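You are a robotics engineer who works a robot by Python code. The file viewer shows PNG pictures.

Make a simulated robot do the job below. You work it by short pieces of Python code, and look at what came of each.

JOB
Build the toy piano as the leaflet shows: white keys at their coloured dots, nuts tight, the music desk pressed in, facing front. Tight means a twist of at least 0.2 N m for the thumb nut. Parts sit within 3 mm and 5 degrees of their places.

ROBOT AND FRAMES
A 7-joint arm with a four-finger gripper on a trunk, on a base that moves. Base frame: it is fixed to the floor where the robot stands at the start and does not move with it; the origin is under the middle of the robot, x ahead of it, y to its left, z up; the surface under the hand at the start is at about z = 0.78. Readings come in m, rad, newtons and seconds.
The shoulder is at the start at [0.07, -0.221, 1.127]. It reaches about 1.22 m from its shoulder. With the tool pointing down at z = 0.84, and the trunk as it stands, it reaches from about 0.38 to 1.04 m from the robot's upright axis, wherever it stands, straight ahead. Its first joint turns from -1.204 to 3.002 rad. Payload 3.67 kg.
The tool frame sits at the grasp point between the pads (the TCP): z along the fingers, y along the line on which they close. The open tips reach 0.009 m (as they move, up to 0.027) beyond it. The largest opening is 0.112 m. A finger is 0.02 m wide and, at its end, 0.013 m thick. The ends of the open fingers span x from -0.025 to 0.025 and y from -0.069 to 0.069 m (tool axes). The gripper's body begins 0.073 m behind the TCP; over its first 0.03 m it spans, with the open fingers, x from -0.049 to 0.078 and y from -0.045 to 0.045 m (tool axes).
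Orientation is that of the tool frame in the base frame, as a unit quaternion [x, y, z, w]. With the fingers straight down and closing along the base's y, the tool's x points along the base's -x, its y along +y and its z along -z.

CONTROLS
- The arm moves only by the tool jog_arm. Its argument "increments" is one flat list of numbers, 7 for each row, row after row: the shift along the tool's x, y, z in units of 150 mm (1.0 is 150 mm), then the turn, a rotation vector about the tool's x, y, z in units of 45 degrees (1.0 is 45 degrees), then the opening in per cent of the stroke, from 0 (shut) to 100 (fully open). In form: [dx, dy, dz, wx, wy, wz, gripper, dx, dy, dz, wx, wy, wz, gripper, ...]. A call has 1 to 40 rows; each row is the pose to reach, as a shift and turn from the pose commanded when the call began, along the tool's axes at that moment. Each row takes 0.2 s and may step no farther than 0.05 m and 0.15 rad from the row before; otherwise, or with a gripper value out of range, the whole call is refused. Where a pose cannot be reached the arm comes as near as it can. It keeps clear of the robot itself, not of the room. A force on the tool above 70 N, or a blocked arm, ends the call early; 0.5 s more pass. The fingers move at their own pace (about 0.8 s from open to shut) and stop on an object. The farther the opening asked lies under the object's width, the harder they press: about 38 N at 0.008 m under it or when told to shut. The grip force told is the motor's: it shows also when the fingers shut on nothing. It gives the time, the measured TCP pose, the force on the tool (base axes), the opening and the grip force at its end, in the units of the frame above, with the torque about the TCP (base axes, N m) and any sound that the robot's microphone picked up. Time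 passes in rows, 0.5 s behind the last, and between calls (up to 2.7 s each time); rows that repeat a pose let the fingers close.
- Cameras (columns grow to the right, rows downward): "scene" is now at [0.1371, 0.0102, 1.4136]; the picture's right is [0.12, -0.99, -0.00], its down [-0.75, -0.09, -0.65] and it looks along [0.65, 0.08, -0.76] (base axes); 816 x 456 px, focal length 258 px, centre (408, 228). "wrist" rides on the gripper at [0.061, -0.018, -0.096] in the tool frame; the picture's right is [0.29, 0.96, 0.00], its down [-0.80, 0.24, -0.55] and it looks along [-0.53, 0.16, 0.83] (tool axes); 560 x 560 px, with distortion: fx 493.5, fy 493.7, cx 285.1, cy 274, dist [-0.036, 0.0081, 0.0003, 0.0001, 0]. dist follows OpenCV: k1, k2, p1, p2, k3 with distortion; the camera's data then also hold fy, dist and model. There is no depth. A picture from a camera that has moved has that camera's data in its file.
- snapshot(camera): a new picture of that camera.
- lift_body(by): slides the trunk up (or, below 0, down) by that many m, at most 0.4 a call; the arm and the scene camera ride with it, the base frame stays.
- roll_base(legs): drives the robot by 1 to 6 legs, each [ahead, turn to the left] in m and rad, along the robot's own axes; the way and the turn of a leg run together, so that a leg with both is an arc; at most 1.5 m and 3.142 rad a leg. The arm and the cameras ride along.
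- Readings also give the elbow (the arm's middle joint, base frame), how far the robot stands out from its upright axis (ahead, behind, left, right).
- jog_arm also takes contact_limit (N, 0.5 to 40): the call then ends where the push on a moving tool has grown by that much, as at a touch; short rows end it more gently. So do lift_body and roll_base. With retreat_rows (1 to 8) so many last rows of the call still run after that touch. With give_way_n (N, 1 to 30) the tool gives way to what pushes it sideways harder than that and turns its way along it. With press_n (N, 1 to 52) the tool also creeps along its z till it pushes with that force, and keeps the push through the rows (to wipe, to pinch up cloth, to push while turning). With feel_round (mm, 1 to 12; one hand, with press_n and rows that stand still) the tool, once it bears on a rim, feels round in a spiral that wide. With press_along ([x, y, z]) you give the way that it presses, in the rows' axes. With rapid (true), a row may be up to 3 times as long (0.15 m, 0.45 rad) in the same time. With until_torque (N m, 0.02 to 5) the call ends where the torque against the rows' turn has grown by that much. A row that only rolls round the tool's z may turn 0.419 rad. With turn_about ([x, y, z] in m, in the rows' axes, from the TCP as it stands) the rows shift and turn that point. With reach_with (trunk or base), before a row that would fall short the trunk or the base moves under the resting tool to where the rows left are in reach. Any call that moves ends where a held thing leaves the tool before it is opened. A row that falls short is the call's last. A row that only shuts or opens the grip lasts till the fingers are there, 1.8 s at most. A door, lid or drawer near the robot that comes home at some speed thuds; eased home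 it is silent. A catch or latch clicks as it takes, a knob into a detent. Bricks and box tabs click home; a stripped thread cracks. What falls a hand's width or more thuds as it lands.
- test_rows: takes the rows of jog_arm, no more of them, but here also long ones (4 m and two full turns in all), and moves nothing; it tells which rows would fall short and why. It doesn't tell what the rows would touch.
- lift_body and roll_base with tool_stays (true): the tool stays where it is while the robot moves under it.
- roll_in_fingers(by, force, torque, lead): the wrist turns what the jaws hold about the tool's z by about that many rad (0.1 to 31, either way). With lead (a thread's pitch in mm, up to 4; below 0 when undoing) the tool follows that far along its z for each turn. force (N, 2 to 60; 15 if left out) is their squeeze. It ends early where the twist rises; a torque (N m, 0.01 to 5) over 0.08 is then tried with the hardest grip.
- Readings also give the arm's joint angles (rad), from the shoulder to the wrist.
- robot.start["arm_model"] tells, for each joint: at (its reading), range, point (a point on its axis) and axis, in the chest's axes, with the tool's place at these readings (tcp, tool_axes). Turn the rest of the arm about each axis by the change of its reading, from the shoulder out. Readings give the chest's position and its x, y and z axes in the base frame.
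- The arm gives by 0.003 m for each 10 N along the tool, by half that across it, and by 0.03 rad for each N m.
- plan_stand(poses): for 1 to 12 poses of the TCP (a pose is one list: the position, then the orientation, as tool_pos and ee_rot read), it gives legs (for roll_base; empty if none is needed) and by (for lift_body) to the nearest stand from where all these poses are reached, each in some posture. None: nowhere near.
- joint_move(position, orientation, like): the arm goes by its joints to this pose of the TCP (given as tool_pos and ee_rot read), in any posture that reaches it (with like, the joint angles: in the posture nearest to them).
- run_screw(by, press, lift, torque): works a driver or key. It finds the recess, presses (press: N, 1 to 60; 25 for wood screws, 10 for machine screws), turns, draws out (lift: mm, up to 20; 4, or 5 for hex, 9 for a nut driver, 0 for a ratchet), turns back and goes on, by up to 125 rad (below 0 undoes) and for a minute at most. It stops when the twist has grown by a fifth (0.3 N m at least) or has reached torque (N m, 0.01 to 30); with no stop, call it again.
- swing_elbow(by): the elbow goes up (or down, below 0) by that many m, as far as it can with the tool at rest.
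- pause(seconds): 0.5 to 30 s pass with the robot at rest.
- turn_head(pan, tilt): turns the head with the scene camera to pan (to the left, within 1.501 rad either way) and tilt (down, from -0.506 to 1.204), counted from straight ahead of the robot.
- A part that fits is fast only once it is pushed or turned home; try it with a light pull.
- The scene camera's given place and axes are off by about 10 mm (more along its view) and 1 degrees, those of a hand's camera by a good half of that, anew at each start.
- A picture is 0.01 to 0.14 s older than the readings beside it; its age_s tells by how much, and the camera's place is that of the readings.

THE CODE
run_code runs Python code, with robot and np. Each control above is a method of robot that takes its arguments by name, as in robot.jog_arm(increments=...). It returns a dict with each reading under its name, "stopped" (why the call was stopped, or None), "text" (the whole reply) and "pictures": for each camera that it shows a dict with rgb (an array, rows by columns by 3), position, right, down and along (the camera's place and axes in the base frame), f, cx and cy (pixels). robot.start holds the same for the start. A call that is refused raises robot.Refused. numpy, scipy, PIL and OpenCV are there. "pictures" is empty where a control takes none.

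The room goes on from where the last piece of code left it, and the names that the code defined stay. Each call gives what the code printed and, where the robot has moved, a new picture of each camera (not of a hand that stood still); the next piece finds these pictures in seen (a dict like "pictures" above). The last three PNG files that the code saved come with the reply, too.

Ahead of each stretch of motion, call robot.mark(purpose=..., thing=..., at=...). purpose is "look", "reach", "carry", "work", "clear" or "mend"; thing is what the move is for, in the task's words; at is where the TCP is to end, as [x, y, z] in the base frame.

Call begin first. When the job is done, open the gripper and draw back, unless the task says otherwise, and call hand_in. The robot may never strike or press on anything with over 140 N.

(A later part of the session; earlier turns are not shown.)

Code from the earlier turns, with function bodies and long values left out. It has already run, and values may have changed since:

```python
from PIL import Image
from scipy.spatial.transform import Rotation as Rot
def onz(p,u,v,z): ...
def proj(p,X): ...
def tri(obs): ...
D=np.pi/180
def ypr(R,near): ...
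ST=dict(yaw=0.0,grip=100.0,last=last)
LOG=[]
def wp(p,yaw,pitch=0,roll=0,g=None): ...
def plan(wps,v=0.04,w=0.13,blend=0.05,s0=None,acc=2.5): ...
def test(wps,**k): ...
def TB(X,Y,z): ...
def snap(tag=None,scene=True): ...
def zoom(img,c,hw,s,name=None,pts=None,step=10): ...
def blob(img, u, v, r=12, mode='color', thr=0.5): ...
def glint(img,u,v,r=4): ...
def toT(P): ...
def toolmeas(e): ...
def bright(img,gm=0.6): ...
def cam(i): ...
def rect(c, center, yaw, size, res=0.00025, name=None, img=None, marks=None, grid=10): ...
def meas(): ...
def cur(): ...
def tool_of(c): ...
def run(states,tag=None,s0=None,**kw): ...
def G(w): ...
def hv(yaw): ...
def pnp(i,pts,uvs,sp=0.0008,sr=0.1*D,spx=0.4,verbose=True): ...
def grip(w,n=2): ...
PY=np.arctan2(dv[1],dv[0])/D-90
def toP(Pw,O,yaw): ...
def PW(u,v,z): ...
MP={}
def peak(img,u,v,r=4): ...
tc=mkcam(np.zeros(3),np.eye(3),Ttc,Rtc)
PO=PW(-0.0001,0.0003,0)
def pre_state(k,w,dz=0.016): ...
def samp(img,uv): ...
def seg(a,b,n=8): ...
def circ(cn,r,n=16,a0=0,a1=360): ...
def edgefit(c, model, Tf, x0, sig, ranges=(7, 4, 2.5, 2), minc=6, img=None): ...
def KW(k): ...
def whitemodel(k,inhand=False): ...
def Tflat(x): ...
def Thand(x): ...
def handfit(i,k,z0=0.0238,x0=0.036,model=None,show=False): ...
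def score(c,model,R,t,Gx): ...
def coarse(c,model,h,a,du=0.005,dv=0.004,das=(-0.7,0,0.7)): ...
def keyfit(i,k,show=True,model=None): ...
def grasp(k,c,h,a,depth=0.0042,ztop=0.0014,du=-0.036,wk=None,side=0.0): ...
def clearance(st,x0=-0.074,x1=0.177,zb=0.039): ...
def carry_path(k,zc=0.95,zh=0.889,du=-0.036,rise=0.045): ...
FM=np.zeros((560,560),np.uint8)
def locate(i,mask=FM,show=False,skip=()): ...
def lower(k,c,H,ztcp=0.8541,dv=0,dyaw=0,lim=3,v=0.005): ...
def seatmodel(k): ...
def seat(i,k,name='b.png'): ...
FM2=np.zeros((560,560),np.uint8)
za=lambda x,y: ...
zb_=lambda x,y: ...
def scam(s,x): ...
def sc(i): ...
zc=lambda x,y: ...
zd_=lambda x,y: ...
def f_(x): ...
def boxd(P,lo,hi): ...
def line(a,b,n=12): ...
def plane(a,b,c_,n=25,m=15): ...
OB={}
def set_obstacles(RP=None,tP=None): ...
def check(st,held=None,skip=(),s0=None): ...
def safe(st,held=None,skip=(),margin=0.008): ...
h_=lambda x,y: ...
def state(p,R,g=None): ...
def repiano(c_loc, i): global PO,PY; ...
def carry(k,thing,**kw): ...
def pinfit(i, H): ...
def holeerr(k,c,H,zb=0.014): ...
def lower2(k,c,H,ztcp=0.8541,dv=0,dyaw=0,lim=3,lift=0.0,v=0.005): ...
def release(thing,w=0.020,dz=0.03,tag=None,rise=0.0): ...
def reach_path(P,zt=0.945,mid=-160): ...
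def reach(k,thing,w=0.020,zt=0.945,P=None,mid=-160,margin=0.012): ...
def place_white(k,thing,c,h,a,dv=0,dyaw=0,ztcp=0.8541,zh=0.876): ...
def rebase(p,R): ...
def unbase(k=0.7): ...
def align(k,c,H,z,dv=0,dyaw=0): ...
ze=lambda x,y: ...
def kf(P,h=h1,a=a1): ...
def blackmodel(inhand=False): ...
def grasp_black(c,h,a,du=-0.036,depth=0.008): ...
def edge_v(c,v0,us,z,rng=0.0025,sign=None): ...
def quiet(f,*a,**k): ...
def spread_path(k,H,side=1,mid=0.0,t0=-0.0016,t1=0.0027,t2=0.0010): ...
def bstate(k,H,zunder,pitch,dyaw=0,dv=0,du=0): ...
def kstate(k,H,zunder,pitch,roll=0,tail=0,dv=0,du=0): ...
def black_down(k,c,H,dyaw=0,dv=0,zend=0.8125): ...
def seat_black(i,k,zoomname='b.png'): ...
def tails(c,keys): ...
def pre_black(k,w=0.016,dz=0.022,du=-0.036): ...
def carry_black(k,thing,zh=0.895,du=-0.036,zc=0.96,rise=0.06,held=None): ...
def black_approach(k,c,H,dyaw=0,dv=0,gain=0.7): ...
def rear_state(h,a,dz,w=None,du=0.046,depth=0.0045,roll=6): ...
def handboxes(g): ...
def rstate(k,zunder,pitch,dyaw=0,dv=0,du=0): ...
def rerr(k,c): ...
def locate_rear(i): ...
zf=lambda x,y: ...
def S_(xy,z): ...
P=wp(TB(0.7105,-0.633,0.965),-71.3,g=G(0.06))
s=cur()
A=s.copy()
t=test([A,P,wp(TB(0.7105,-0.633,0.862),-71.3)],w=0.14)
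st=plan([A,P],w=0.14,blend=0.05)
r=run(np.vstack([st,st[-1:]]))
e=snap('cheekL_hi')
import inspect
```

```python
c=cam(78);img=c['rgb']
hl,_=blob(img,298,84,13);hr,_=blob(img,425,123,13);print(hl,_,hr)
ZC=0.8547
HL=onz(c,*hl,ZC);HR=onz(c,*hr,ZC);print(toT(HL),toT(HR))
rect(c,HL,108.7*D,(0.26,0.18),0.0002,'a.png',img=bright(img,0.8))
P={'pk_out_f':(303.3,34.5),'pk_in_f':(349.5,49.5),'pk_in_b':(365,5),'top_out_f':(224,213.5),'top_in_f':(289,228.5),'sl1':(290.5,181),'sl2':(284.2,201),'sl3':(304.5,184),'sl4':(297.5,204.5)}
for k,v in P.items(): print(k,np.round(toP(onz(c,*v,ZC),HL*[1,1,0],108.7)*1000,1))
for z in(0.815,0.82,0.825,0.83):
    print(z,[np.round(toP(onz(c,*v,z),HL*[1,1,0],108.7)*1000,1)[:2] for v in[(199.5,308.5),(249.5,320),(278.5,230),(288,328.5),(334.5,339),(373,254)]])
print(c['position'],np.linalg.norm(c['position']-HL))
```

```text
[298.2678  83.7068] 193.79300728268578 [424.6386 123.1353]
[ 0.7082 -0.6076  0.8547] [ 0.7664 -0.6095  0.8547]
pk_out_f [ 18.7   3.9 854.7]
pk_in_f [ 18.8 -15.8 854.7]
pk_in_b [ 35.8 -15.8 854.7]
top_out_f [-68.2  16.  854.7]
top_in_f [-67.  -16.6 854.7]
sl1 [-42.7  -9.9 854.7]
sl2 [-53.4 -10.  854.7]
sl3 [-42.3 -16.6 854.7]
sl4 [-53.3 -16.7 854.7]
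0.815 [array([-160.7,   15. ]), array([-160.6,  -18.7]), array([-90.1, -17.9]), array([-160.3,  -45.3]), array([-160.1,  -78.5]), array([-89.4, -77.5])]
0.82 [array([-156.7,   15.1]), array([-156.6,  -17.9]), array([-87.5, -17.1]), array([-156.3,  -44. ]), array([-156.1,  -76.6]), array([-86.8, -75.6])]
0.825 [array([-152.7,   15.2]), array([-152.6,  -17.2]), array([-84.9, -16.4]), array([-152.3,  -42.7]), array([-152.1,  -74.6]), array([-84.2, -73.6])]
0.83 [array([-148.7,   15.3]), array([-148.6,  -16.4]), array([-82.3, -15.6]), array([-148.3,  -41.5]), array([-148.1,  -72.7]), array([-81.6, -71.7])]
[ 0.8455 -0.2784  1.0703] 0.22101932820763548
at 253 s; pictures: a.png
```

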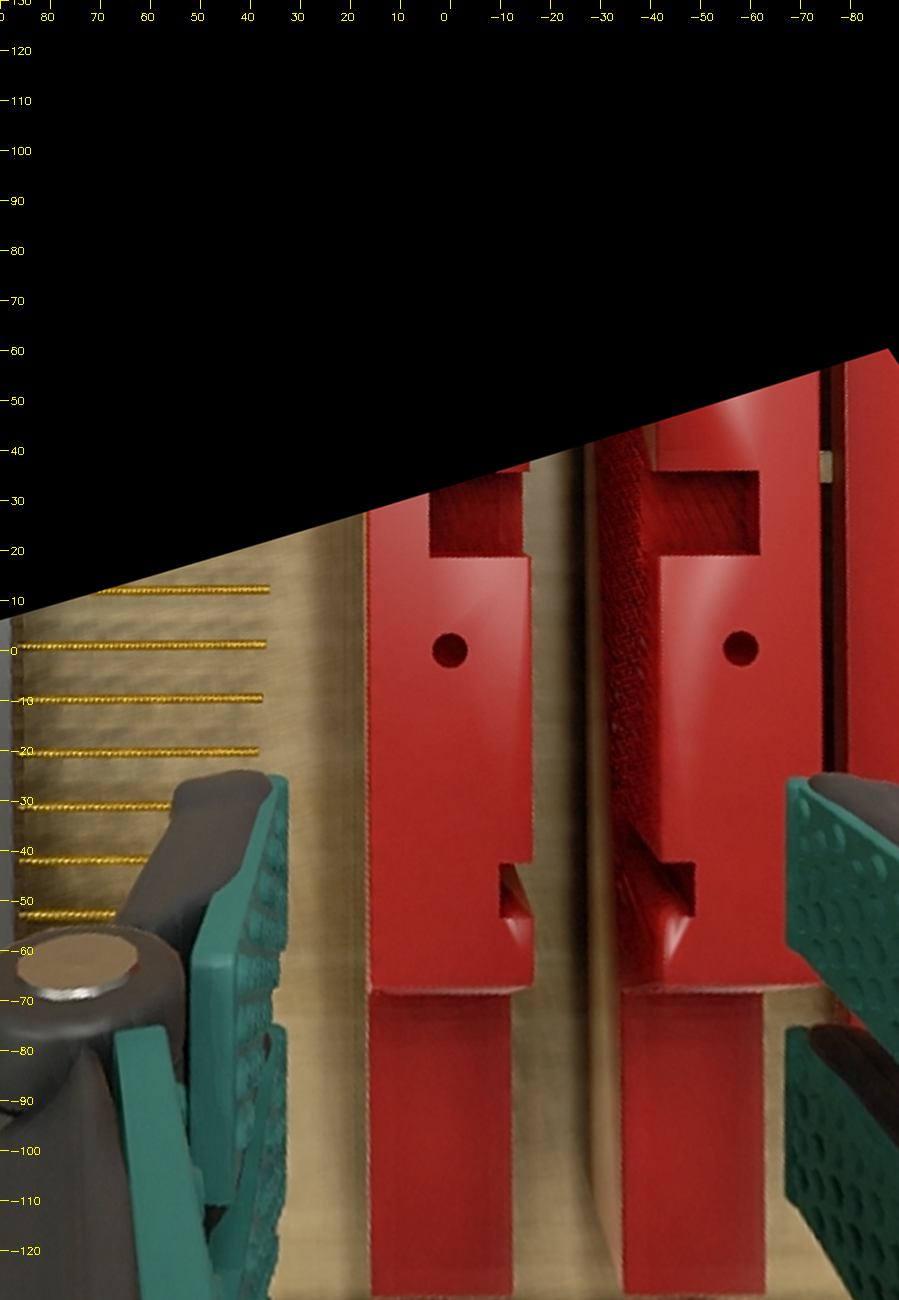

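```python
def vis(c,P):
    d=(np.array(P)-c['position'])@c['along'];uv=proj(c,P)[0]
    return d>0.03 and uv.min()>8 and uv.max()<552,uv,d
for nm,x in{'sL':(0.044,0.113,0.888),'sR':(0.044,-0.113,0.888),'sLb':(0.044,0.113,0.803),'sRb':(0.044,-0.113,0.803),'dL':(-0.08,0.113,0.81),'dR':(-0.08,-0.113,0.81)}.items():
    L=[]
    for i in range(21,78):
        ok,uv,d=vis(cam(i),PW(*x))
        if ok and not FM[int(uv[1]),int(uv[0])]: L.append((i,int(uv[0]),int(uv[1]),round(d,2)))
    print(nm,L)
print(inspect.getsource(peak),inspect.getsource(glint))
Image.fromarray(bright(LOG[77]['wrist']['rgb'],0.8)).resize((1120,1120),Image.BICUBIC).save('a.png')
```

```text
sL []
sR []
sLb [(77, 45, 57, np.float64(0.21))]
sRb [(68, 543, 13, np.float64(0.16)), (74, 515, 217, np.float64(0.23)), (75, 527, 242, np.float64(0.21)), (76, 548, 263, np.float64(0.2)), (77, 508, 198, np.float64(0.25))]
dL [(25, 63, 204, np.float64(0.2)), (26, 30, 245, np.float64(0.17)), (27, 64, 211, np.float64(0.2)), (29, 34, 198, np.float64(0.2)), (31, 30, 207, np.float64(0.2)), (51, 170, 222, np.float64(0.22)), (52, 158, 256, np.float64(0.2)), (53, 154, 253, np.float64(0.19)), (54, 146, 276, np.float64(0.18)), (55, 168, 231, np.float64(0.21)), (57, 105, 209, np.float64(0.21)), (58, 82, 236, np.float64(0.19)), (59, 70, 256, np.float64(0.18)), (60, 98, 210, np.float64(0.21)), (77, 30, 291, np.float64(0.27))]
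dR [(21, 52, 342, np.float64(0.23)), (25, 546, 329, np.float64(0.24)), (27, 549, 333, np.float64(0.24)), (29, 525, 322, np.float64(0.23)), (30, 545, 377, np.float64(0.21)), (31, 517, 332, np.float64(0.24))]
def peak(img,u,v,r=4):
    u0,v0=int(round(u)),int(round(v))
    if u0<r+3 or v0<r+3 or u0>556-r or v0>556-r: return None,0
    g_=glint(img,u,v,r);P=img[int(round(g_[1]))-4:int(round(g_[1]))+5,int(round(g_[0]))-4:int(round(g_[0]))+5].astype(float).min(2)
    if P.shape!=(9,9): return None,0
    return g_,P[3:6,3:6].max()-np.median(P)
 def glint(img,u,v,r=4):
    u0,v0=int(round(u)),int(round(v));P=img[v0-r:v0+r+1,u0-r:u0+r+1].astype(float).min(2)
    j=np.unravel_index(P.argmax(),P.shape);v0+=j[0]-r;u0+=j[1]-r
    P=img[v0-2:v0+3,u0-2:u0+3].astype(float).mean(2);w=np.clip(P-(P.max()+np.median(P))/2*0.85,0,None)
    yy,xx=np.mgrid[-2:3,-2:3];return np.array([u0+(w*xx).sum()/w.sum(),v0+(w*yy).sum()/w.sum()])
at 253 s; pictures: a.png
```

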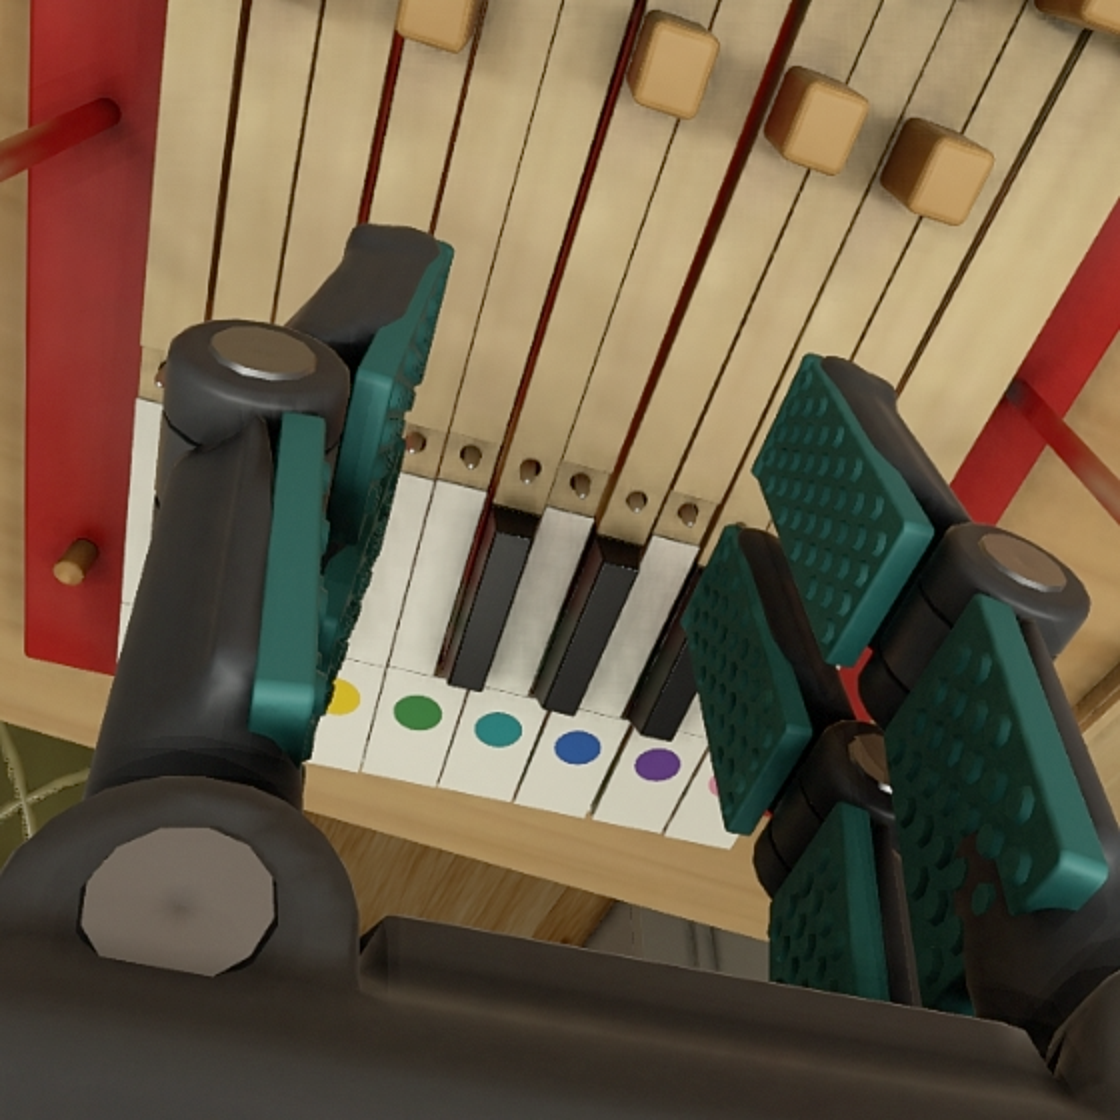

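```python
c77=locate(77,mask=FM2)
rect(c77,PW(0.044,0.113,0.8012),PY*D,(0.05,0.06),0.0001,'a.png',img=bright(c77['rgb'],0.7),marks=[PW(0.044,0.113,0.8012)],grid=5)
rect(c77,PW(0.044,-0.113,0.8012),PY*D,(0.05,0.06),0.0001,'b.png',img=bright(c77['rgb'],0.7),marks=[PW(0.044,-0.113,0.8012)],grid=5)
rect(c77,PW(-0.08,0.113,0.8012),PY*D,(0.10,0.06),0.0001,'c.png',img=bright(c77['rgb'],0.7),marks=[PW(-0.08,0.113,0.8012)],grid=5)
print(toP(c77['position'],PO,PY))
```

```text
['pinC', 'pinG'] [2.3268 0.4402]
pnp 77 d [-0.31  0.93  0.44] [0.02 0.01 0.01] res [[-0.1, 0.0], [0.1, -0.1]]
[0.1109 0.0287 1.0294]
at 253 s; pictures: a.png, b.png, c.png
```

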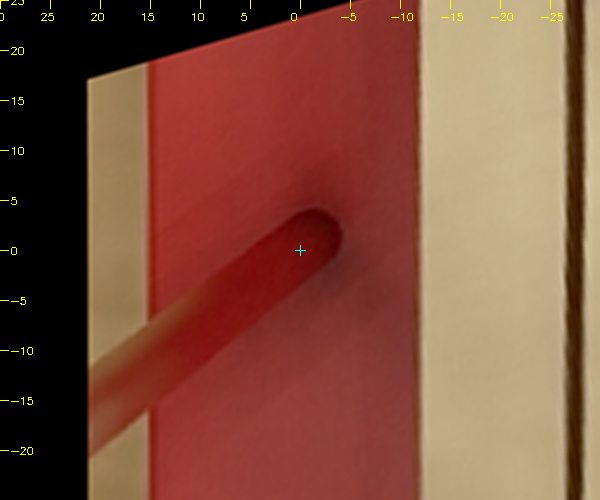

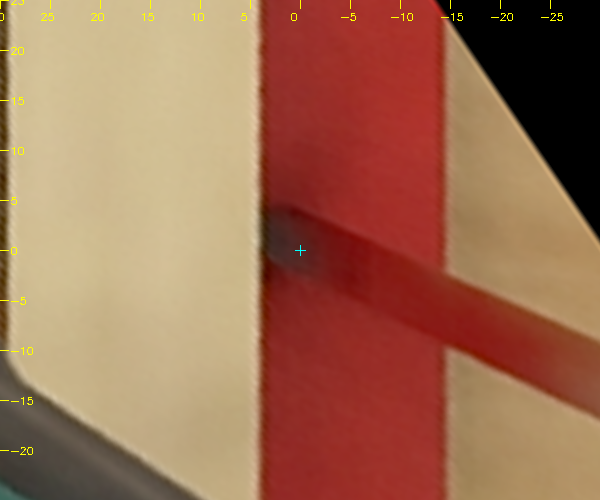

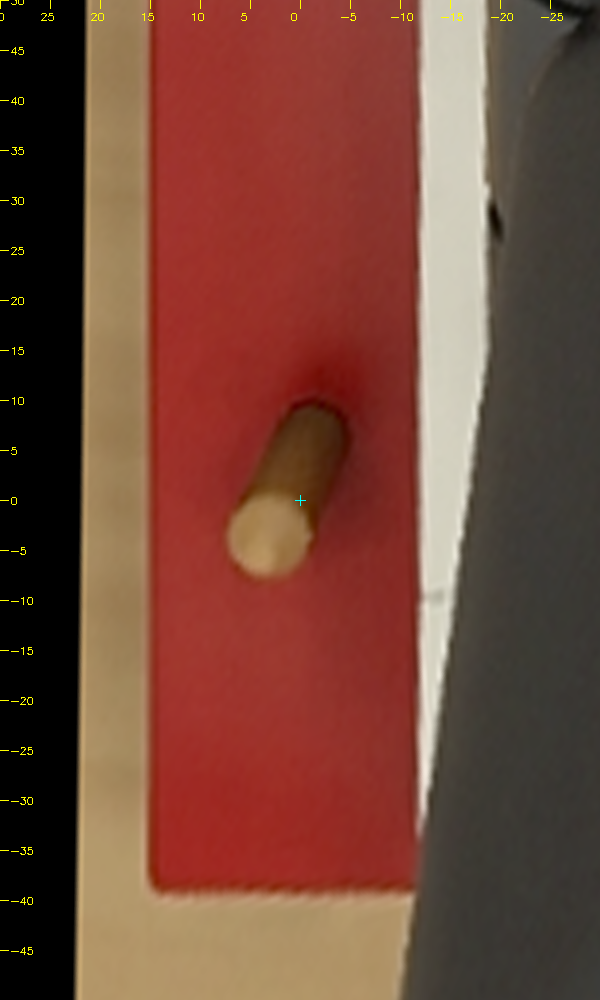

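```python
def cheekmodel(side,inhand=False):
    s=side # +1 left cheek (notches toward -y), -1 right cheek
    m=circ((0,0,0),0.0035,16)
    m+=seg((-0.062,s*0.016,0),(0.030,s*0.016,0),16)
    m+=seg((-0.040,-s*0.016,0),(0.016,-s*0.016,0),10)
    m+=seg((0.0187,s*0.003,0),(0.0187,-s*0.014,0),6)+seg((0.020,s*0.004,0),(0.034,s*0.004,0),5)
    m+=seg((-0.0425,-s*0.0105,0),(-0.0425,-s*0.015,0),3)+seg((-0.0435,-s*0.010,0),(-0.052,-s*0.010,0),4)
    return m
x,inf=edgefit(c,cheekmodel(1),Tflat,np.r_[HL,108.7],[0.002,0.002,0.0001,1],ranges=(4,3,2,2))
print(x,{q:inf[q] for q in('n','N','med','bad','sd')})
xr,inf=edgefit(c,cheekmodel(-1),Tflat,np.r_[HR,108.7],[0.002,0.002,0.0001,1],ranges=(4,3,2,2))
print(xr,{q:inf[q] for q in('n','N','med','bad','sd')})
CL78=x.copy();CR78=xr.copy()
print(cur(),meas(),ST['bias'])
a=x[3];Pg=x[:3]-0.012*hv(a)
P=wp(np.r_[Pg[:2],0.8547+0.027+0.014],a-180,0,0,G(0.045))
st=plan([P],v=0.035);safe(st)
robot.mark(purpose="reach",thing="left side cheek",at=list(np.r_[Pg[:2],0.8615]))
run(st);snap('cheekL_pre')
c2=cam(79)
zoom(bright(c2['rgb'],0.8),(280,280),280,2,'a.png',pts=proj(c2,[m[0]@Tflat(x)[0].T+x[:3] for m in cheekmodel(1)]),step=50);
```

```text
[  0.8789  -0.3135   0.8548 108.7337] {'n': 57, 'N': 60, 'med': 0.24966263906526637, 'bad': 15, 'sd': array([0.    , 0.    , 0.0001, 0.0753])}
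[  0.9339  -0.2945   0.8548 109.2115] {'n': 59, 'N': 60, 'med': 0.2150995428445664, 'bad': 3, 'sd': array([0.0001, 0.    , 0.0001, 0.1185])}
[ 0.8902 -0.3363  0.965  -1.2444  0.      0.     53.5236] [ 0.8898 -0.3343  0.9675 -1.2498  0.0016  0.0012 53.5236] [0. 0. 0. 0. 0. 0.]
clearance {}
t=255.9 pos=[ 0.8836 -0.3256  0.895 ] ypr=[-71.35  -0.13   0.19] meas-cmd=[ 0.9 -0.7 -0.7][-0.09 -0.13  0.19] F=[-0.3, -0.4, 0.4] M=[0.01, 0.02, -0.04] w=0.0447 gf=0.0 q=[2.559, 1.684, 0.656, 1.812, 1.487, 1.66, -1.206] elb=[0.4818, -0.5921, 1.0843] chz=1.1293 stop=None
snap 79 cheekL_pre
at 256 s; pictures: scene, wrist, a.png
```

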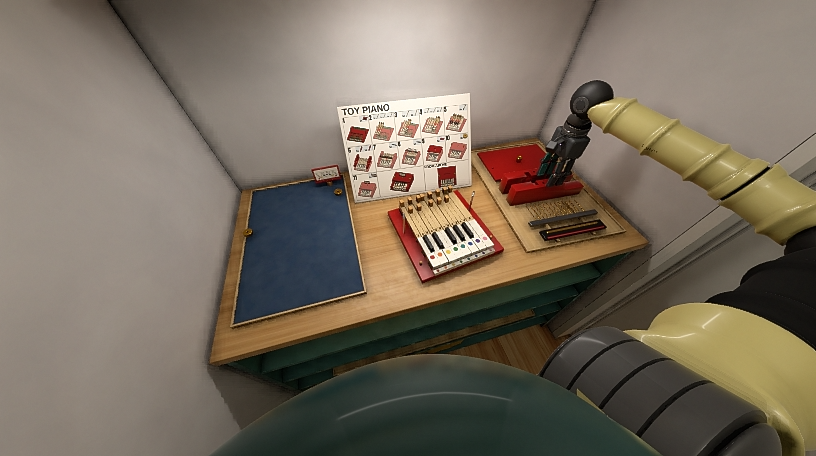

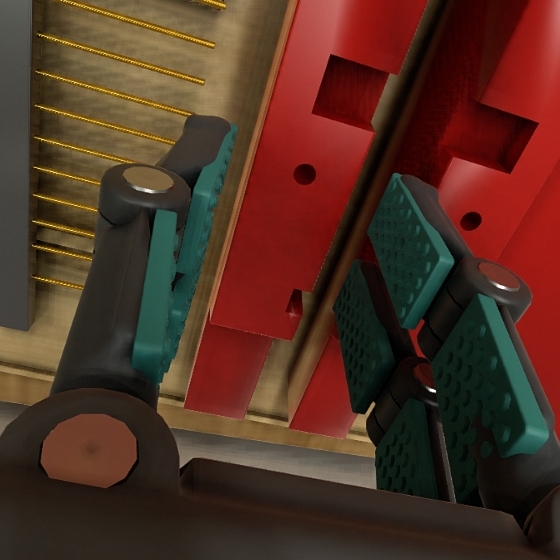

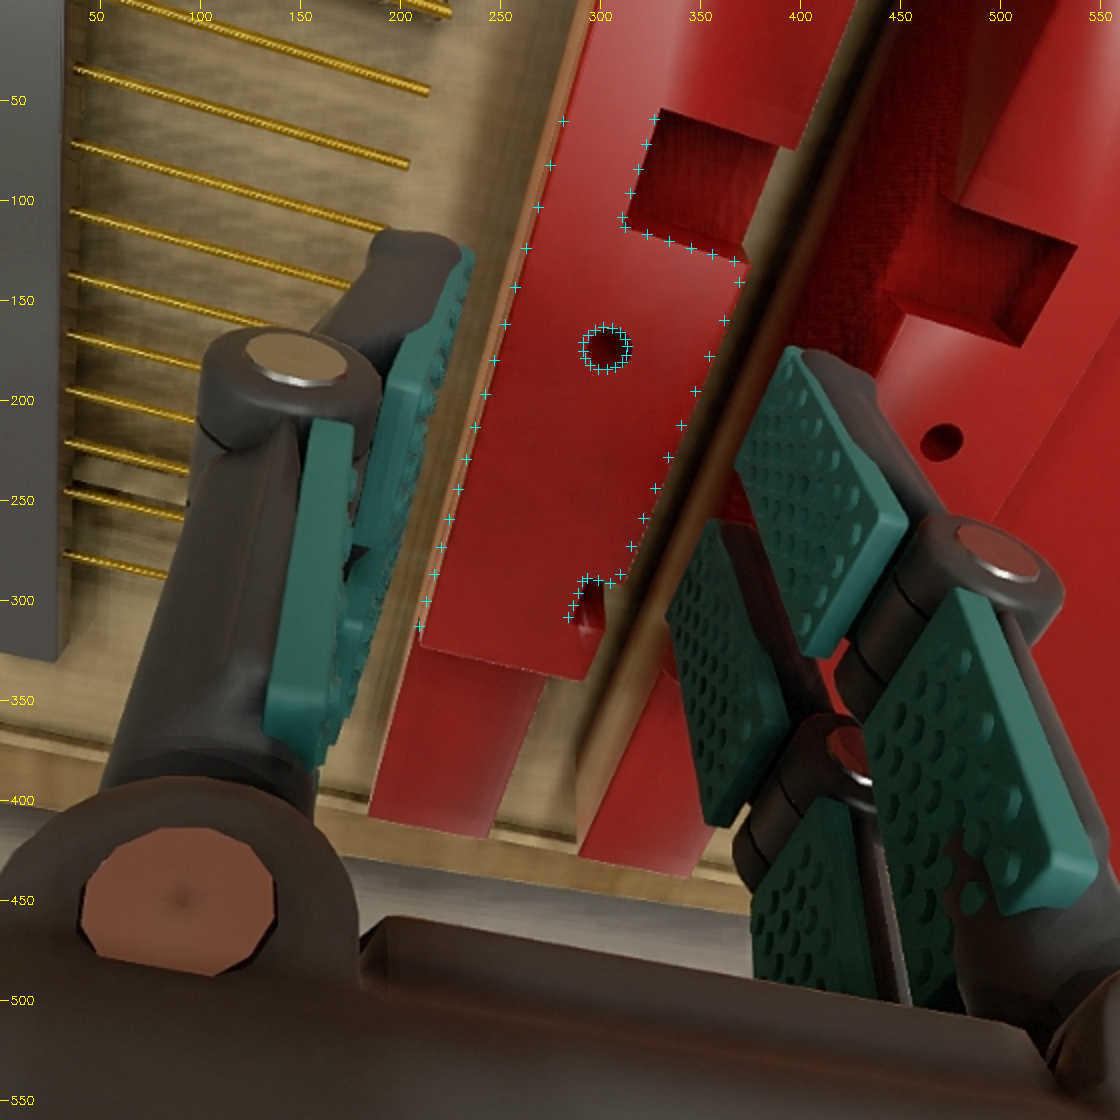

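```python
h2,_=blob(c2['rgb'],304,174,16);hr2,_=blob(c2['rgb'],471,221,14)
for a_,b_ in[(hl,h2),(hr,hr2),((303.3,34.5),(311.5,113)),((199.5,308.5),(184,408.5)),((249.5,320),(244,419.5)),((288,328.5),(288.5,427.5)),((334.5,339),(345.5,438.5)),((289,228.5),(292,340.5))]:
    X,r_=tri([(c,*a_),(c2,*b_)]);print(np.round(toP(X,CL78[:3]*[1,1,0],108.7)*1000,1),np.round(r_,1).tolist())
x,inf=edgefit(c2,cheekmodel(1),Tflat,CL78,[0.002,0.002,0.001,1],ranges=(4,3,2,2))
print(x,{q:inf[q] for q in('n','N','med','bad','sd')})
zoom(bright(c2['rgb'],0.8),(300,190),(110,160),4,'a.png',pts=inf['uv'],step=20);
```

```text
[  0.3  -0.3 855.1] [[0.7, -0.1], [-0.9, 0.1]]
[  0.7 -58.3 855. ] [[0.5, -0.3], [-0.7, 0.3]]
[ 19.    3.7 856.2] [[0.5, -0.1], [-0.7, 0.1]]
[-153.8   14.3  823.4] [[1.3, 0.1], [-1.5, -0.1]]
[-154.6  -18.4  822.1] [[1.2, 0.0], [-1.4, -0.0]]
[-155.3  -44.2  821. ] [[0.6, -0.0], [-0.7, 0.0]]
[-153.4  -76.4  822.8] [[1.3, -0.2], [-1.6, 0.2]]
[-67.3 -17.5 853.6] [[1.1, -0.1], [-1.4, 0.1]]
[  0.8792  -0.3131   0.8552 108.9035] {'n': 58, 'N': 60, 'med': 0.35803304241710115, 'bad': 7, 'sd': array([0.0001, 0.0001, 0.0004, 0.0596])}
at 256 s; pictures: a.png
```

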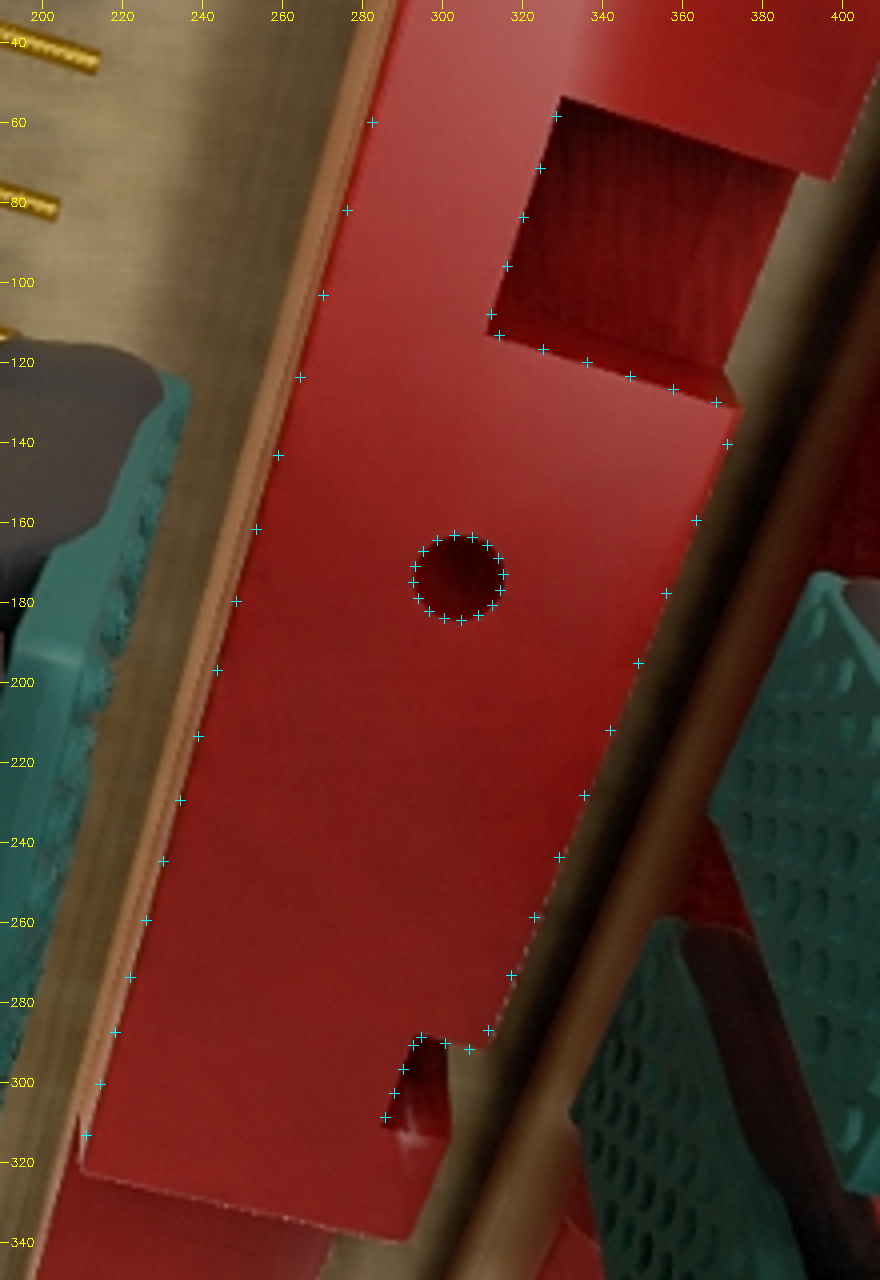

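```python
CL=x.copy();a=108.8
p,R=toolmeas(LOG[79]);m=state(p,R)
T=wp(np.r_[(CL[:3]-0.012*hv(a))[:2],0.855+0.0068],a-180,0,0,G(0.045))
d=T-m;d[6]=0;d[3:6]*=0.7;print(np.round(d[:3]*1000,1),d[3:6]/D)
P=cur()+d
st=plan([P],v=0.02);safe(st)
r=run(st,contact_limit=8)
if not r['stopped']:
    grip(0.0,1)
    snap('cheekL_grip')
    ch=dict(tc,rgb=LOG[-1]['wrist']['rgb'])
    xh,inf=edgefit(ch,cheekmodel(1)[:16]+cheekmodel(1)[32:],Thand,np.array([0.012,0,0.0068,0,0]),[0.002,0.0005,0.0012,0.3,0.15],ranges=(5,3,2,2))
    print(xh,{q:inf[q] for q in('n','N','med','bad','sd')})
    zoom(bright(ch['rgb'],0.8),(280,280),280,2,'a.png',pts=inf['uv'],step=50)
```

```text
[  1.    0.4 -33.4] [ 0.0555  0.1124 -0.1442]
clearance {}
t=257.7 pos=[ 0.8826 -0.323   0.8607] ypr=[-71.35  -0.13   0.19] meas-cmd=[-1.1  1.5 -1.6][-0.14 -0.25  0.33] F=[0.3, 0.0, 0.4] M=[-0.02, 0.01, 0.03] w=0.0447 gf=0.0 q=[2.532, 1.681, 0.611, 1.806, 1.475, 1.588, -1.204] elb=[0.4818, -0.5921, 1.0843] chz=1.1293 stop=None
t=258.5 pos=[ 0.8825 -0.3228  0.8611] ypr=[-71.35   0.08  -0.51] meas-cmd=[-1.2  1.7 -1.2][-0.14 -0.03 -0.36] F=[0.0, -0.5, 0.7] M=[-0.09, 0.1, 0.01] w=0.0329 gf=37.7 q=[2.531, 1.672, 0.607, 1.801, 1.48, 1.592, -1.203] elb=[0.4841, -0.5915, 1.0845] chz=1.1292 stop=None
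   > mean force: [-0.2, -0.35, 0.01]
snap 80 cheekL_grip
[ 0.0106 -0.0004  0.0057 -0.0498 -0.088 ] {'n': 44, 'N': 44, 'med': 0.3746410113165789, 'bad': 5, 'sd': array([0.0002, 0.0001, 0.0003, 0.0964, 0.1693])}
at 259 s; pictures: scene, wrist, a.png
```

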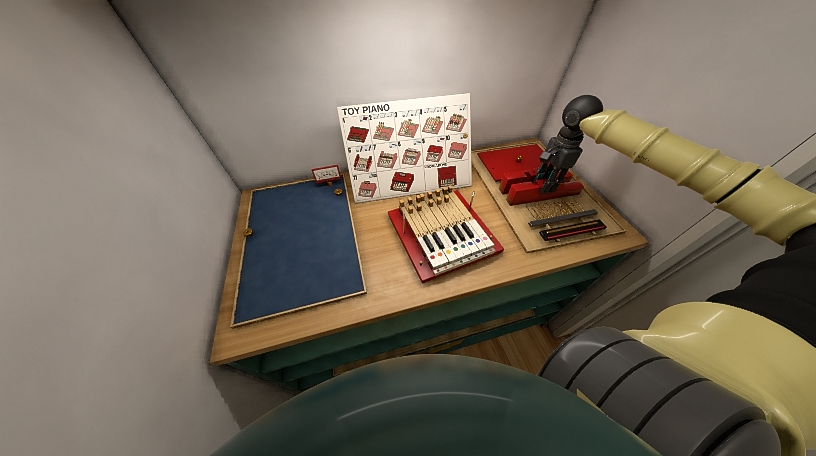

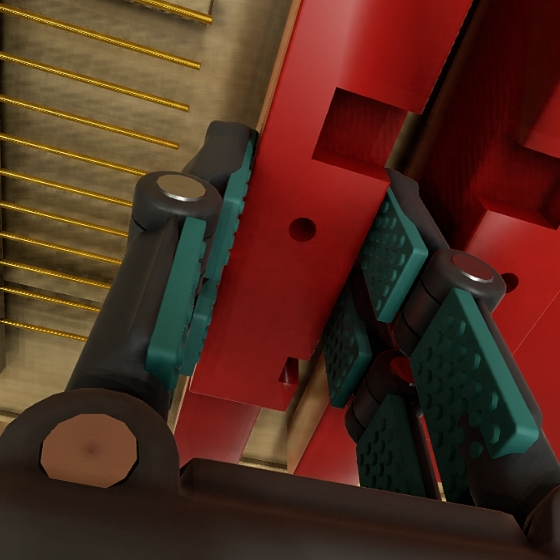

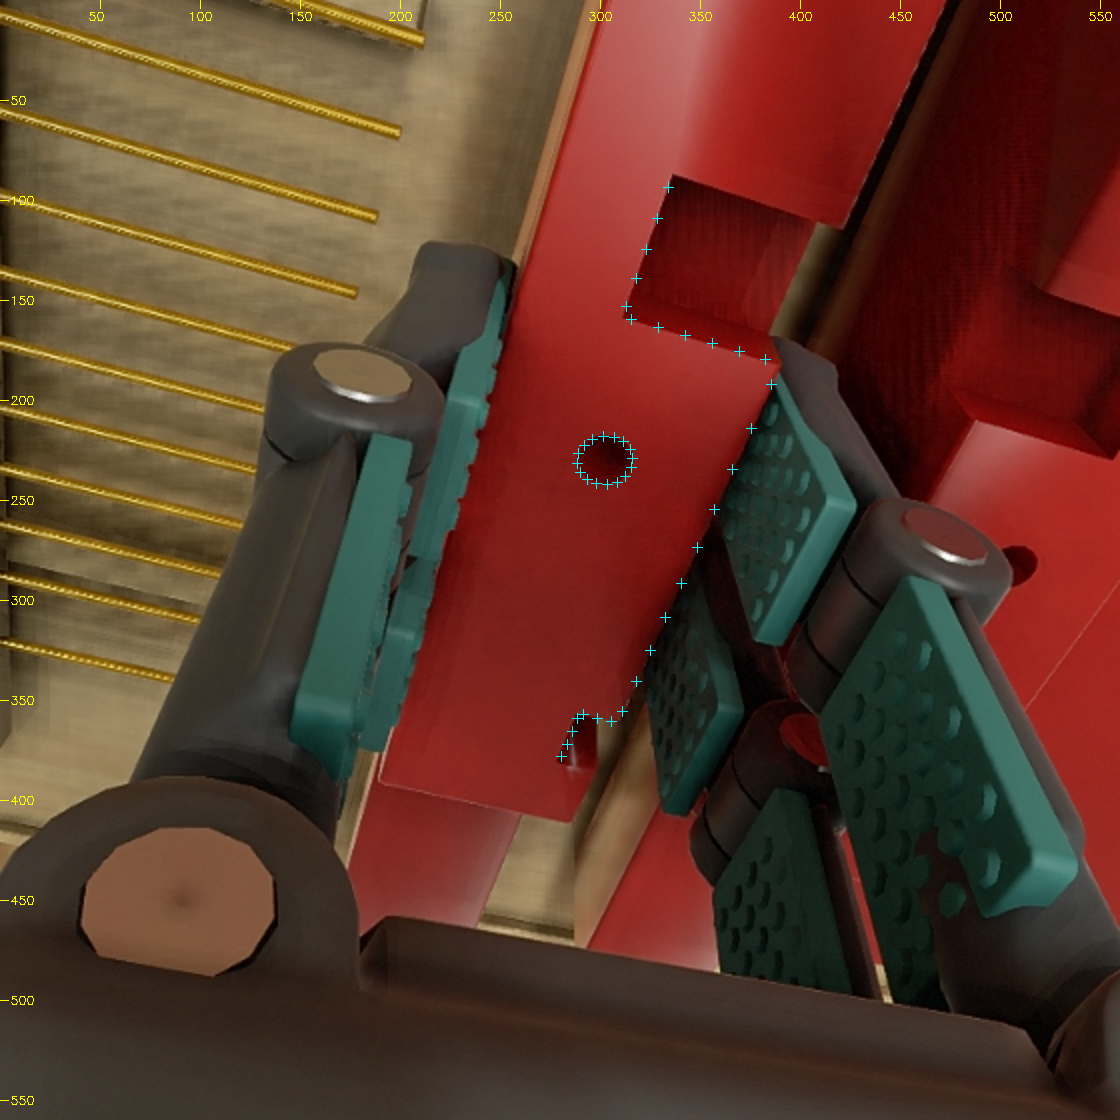

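```python
XH=xh.copy()
def boxpts(O,a,lo,hi,step=0.006):
    g=[np.linspace(l,h,max(2,int((h-l)/step)+1)) for l,h in zip(lo,hi)]
    P=np.array(np.meshgrid(*g,indexing='ij')).reshape(3,-1).T
    P=P[(np.isclose(P,lo)|np.isclose(P,hi)).any(1)]
    return P@Rot.from_euler('z',a*D).as_matrix().T+O
def cheekpts(H,a): return np.vstack([boxpts(H,a,(-0.075,-0.016,-0.06),(0.103,0.016,0)),boxpts(H,a,(-0.158,-0.016,-0.06),(-0.075,0.016,-0.03))])
OB['cheekR']=cheekpts(CR78[:3],CR78[3])
HB=[((-0.148,-0.0165,0.005),(0.114,0.0165,0.074))]
SU,SV=0.045,0.112
s=cur()
A=s.copy();A[2]=0.99;A[4:6]=0
Hh=wp(PW(SU-XH[0],SV-0.028,0.978),PY-180,0,0,0)
B=Hh.copy();B[:3]=PW(SU-XH[0]-0.005,SV-0.09,0.992)
wps=[A,B,Hh]
st=plan(wps,v=0.04,blend=[0.045,0.05]);print(len(st))
print(check(st,HB));test(wps,v=0.04,blend=[0.045,0.05])
print(np.round(st[:8,:3],3))
```

```text
18
{'studs': 0.016, 'hammers': 0.058, 'leaflet': 0.113, 'wallL': 9.0, 'wallB': 0.252, 'wallR': 0.082, 'desk': 0.245, 'cheekR': 0.013}
18 every row is in reach
[[ 0.884 -0.324  0.87 ]
 [ 0.884 -0.324  0.893]
 [ 0.884 -0.324  0.929]
 [ 0.882 -0.321  0.968]
 [ 0.869 -0.296  0.99 ]
 [ 0.852 -0.264  0.99 ]
 [ 0.836 -0.232  0.991]
 [ 0.819 -0.2    0.991]]
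at 259 s; pictures: scene, wrist
```

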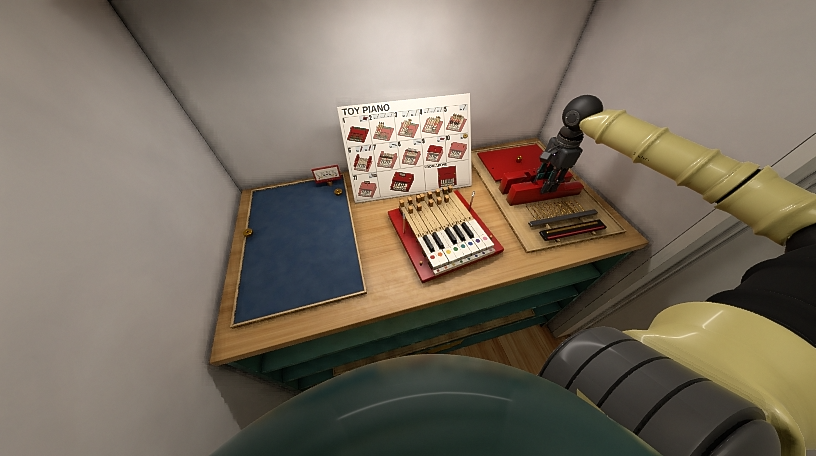

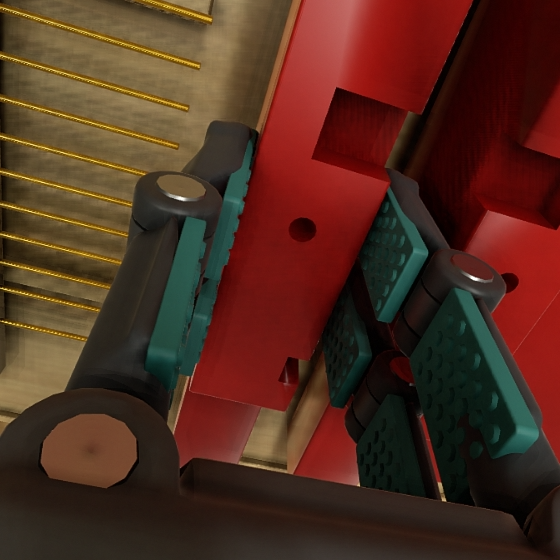

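```python
robot.mark(purpose="carry",thing="left side cheek",at=list(PW(SU-XH[0],SV,0.874)))
r=run(st);snap('cheekL_hov');i=len(LOG)-1
c=cam(i)
pts=[PW(SU,SV,z) for z in(0.8012,0.83,0.86,0.888)]+[PW(u,0.128,0.8012) for u in np.linspace(-0.1,0.14,13)]+[PW(*x) for n,x in MP.items() if n[:3]=='pin']
zoom(bright(c['rgb'],0.8),(280,280),280,2,'a.png',pts=proj(c,pts),step=50);
```

```text
t=263.2 pos=[0.6765 0.0855 0.9778] ypr=[-150.93    0.19   -0.17] meas-cmd=[ 0.4  1.2 -0.2][-0.13  0.19 -0.17] F=[0.0, -0.7, -1.9] M=[-0.02, 0.04, -0.01] w=0.0329 gf=37.9 q=[2.358, 0.942, 0.798, 2.215, 1.876, 1.248, 1.059] elb=[0.6424, -0.3733, 1.3414] chz=1.128 stop=None
snap 81 cheekL_hov
at 263 s; pictures: scene, wrist, a.png
```

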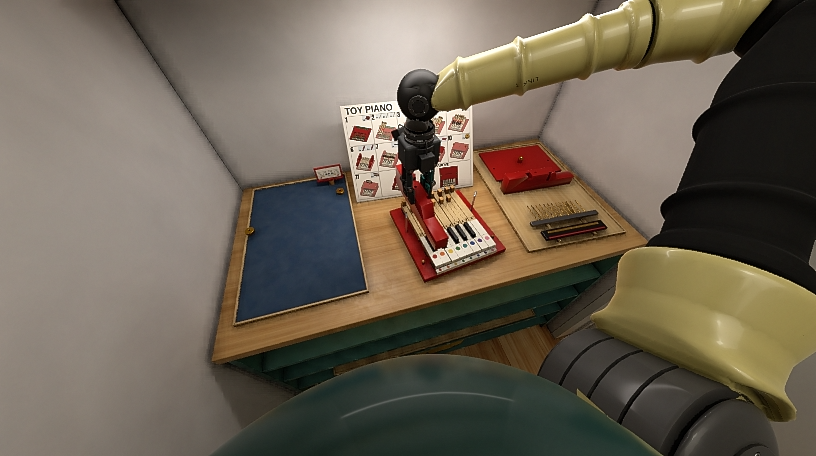

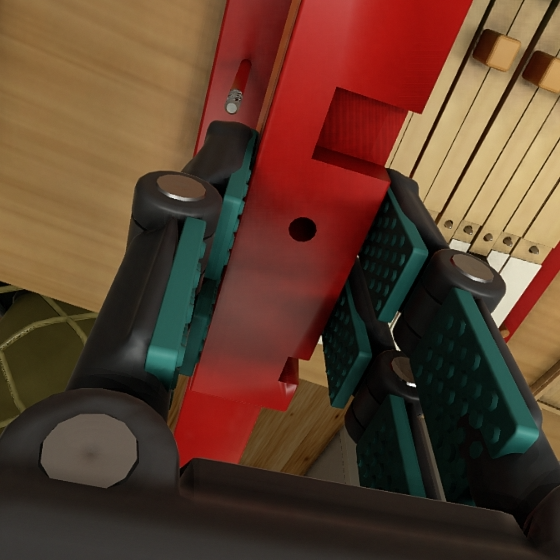

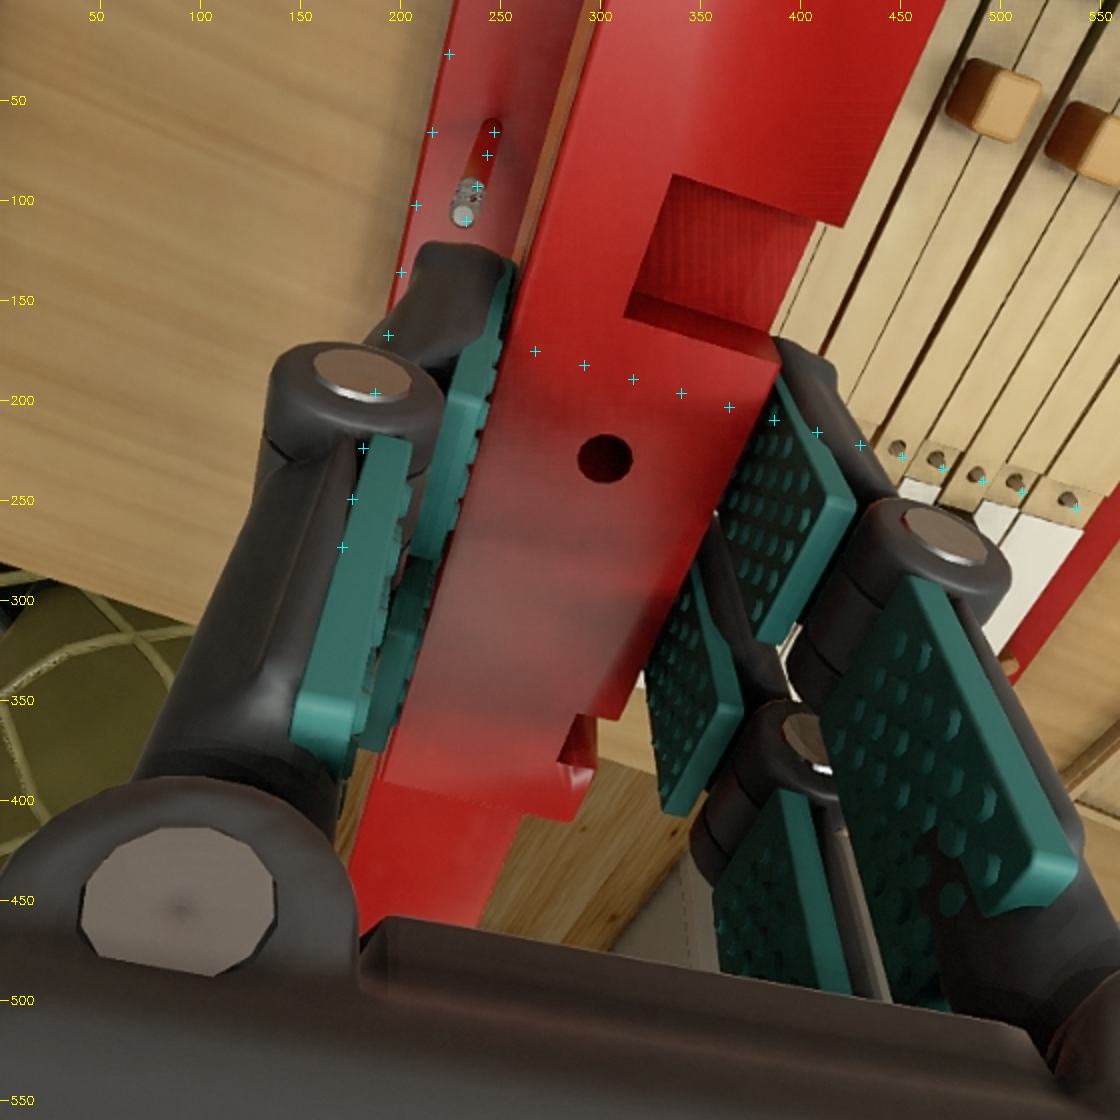

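```python
img=LOG[81]['wrist']['rgb']
zoom(bright(img,0.7),(236,85),(35,40),12,'a.png',step=10)
zoom(bright(img,0.9),(495,240),(60,30),10,'b.png',step=10,pts=proj(c,[PW(*x) for n,x in MP.items() if n[:3]=='pin']))
for n in['pinG#','pinA','pinA#','pinB','pinC2']:
    uv=proj(c,PW(*MP[n]))[0];print(n,uv,peak(img,uv[0]-1,uv[1]-2,3))
ch=dict(tc,rgb=img)
xh,inf=edgefit(ch,cheekmodel(1)[:16]+cheekmodel(1)[32:],Thand,XH,[0.002,0.0005,0.0012,0.3,0.15],ranges=(3,2,2));print(xh)
```

```text
pinG# [450.5108 228.2459] (array([450.5503, 228.0965]), np.float64(26.0))
pinA [471.0409 234.2473] (array([470.2231, 234.316 ]), np.float64(38.0))
pinA# [491.1956 240.1501] (array([491.7944, 239.5478]), np.float64(24.0))
pinB [510.9794 245.9548] (array([510.3775, 246.0233]), np.float64(42.0))
pinC2 [537.5864 253.7771] (array([539.8224, 251.1159]), np.float64(20.0))
[ 0.0106 -0.0004  0.0058 -0.0081 -0.1775]
at 263 s; pictures: a.png, b.png
```

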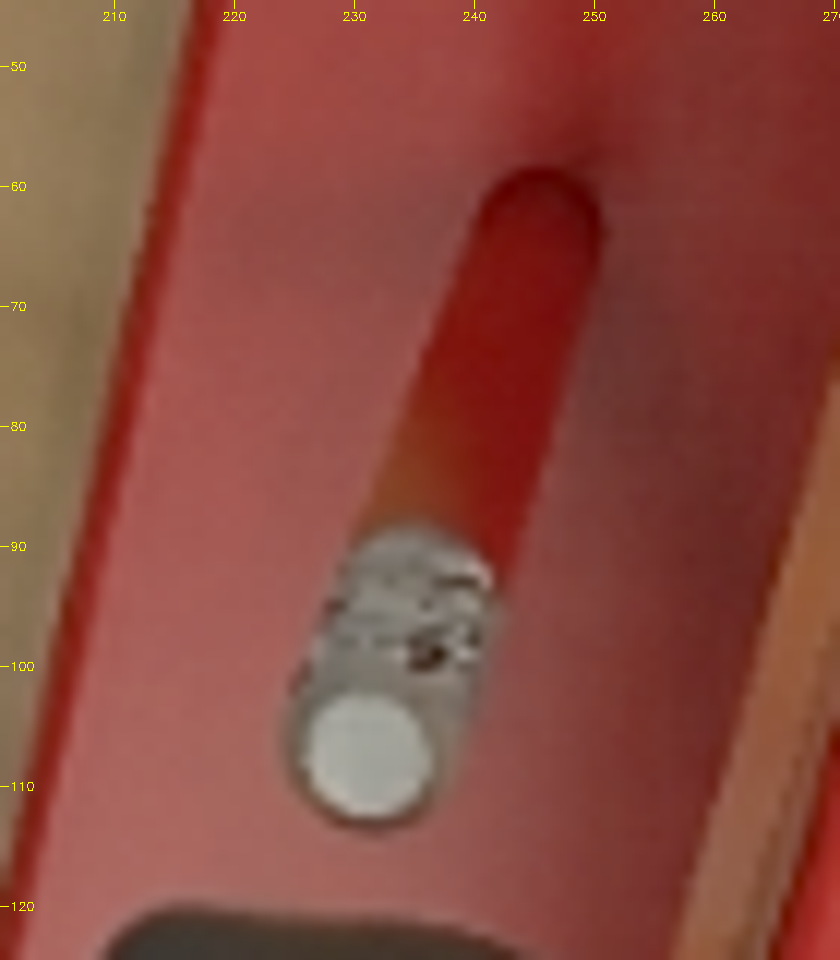

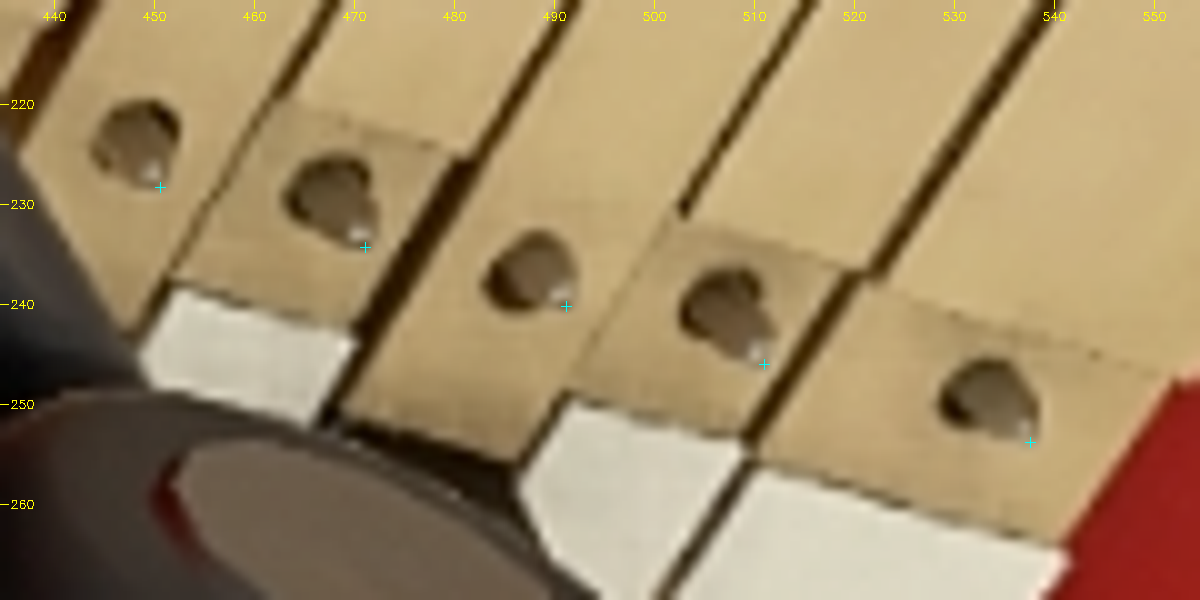

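```python
obs={'pinG#':(449.8,226.9),'pinA':(470.4,233.0),'pinA#':(490.3,238.9),'pinB':(510.2,244.8),'pinC2':(537.1,252.4)}
cl=pnp(81,[PW(*MP[n]) for n in obs]+[PW(SU,SV,0.8012)],list(obs.values())+[(245.5,63.7)],sp=0.0012,sr=0.2*D)
tip,_=blob(img,231,107,7);print(tip)
print('base',toP(onz(cl,245.5,63.7,0.8012),PO,PY))
for z in(0.884,0.886,0.888,0.89): print(z,toP(onz(cl,*tip,z),PO,PY))
print('edge',[toP(onz(cl,*q,0.8012),PO,PY).round(4) for q in[(216.3,45),(201.2,115)]])
p,R=tool_of(cl);print(toP(p,PO,PY),ypr(R,cur()[3])/D)
print(toP(meas()[:3],PO,PY),toP(cur()[:3],PO,PY))
rect(cl,PW(SU,SV,0.8012),PY*D,(0.08,0.06),0.0001,'a.png',img=bright(img,0.7),marks=[PW(SU,SV,0.8012)],grid=5);
```

```text
pnp 81 d [-0.14 -1.01 -0.3 ] [-0.07  0.02  0.01] res [[-0.1, 0.0], [-0.1, -0.1], [0.2, -0.0], [0.1, -0.1], [-0.1, 0.1], [0.1, 0.1]]
[231.1149 107.3608]
base [0.045  0.112  0.8012]
0.884 [0.0441 0.1121 0.884 ]
0.886 [0.0447 0.1121 0.886 ]
0.888 [0.0453 0.112  0.888 ]
0.89 [0.0459 0.112  0.89  ]
edge [array([0.0496, 0.1291, 0.8012]), array([0.0112, 0.1291, 0.8012])]
[0.0344 0.0853 0.9776] [-150.8024    0.1154   -0.0717]
[0.0354 0.0849 0.9778] [0.0344 0.084  0.978 ]
at 263 s; pictures: a.png
```

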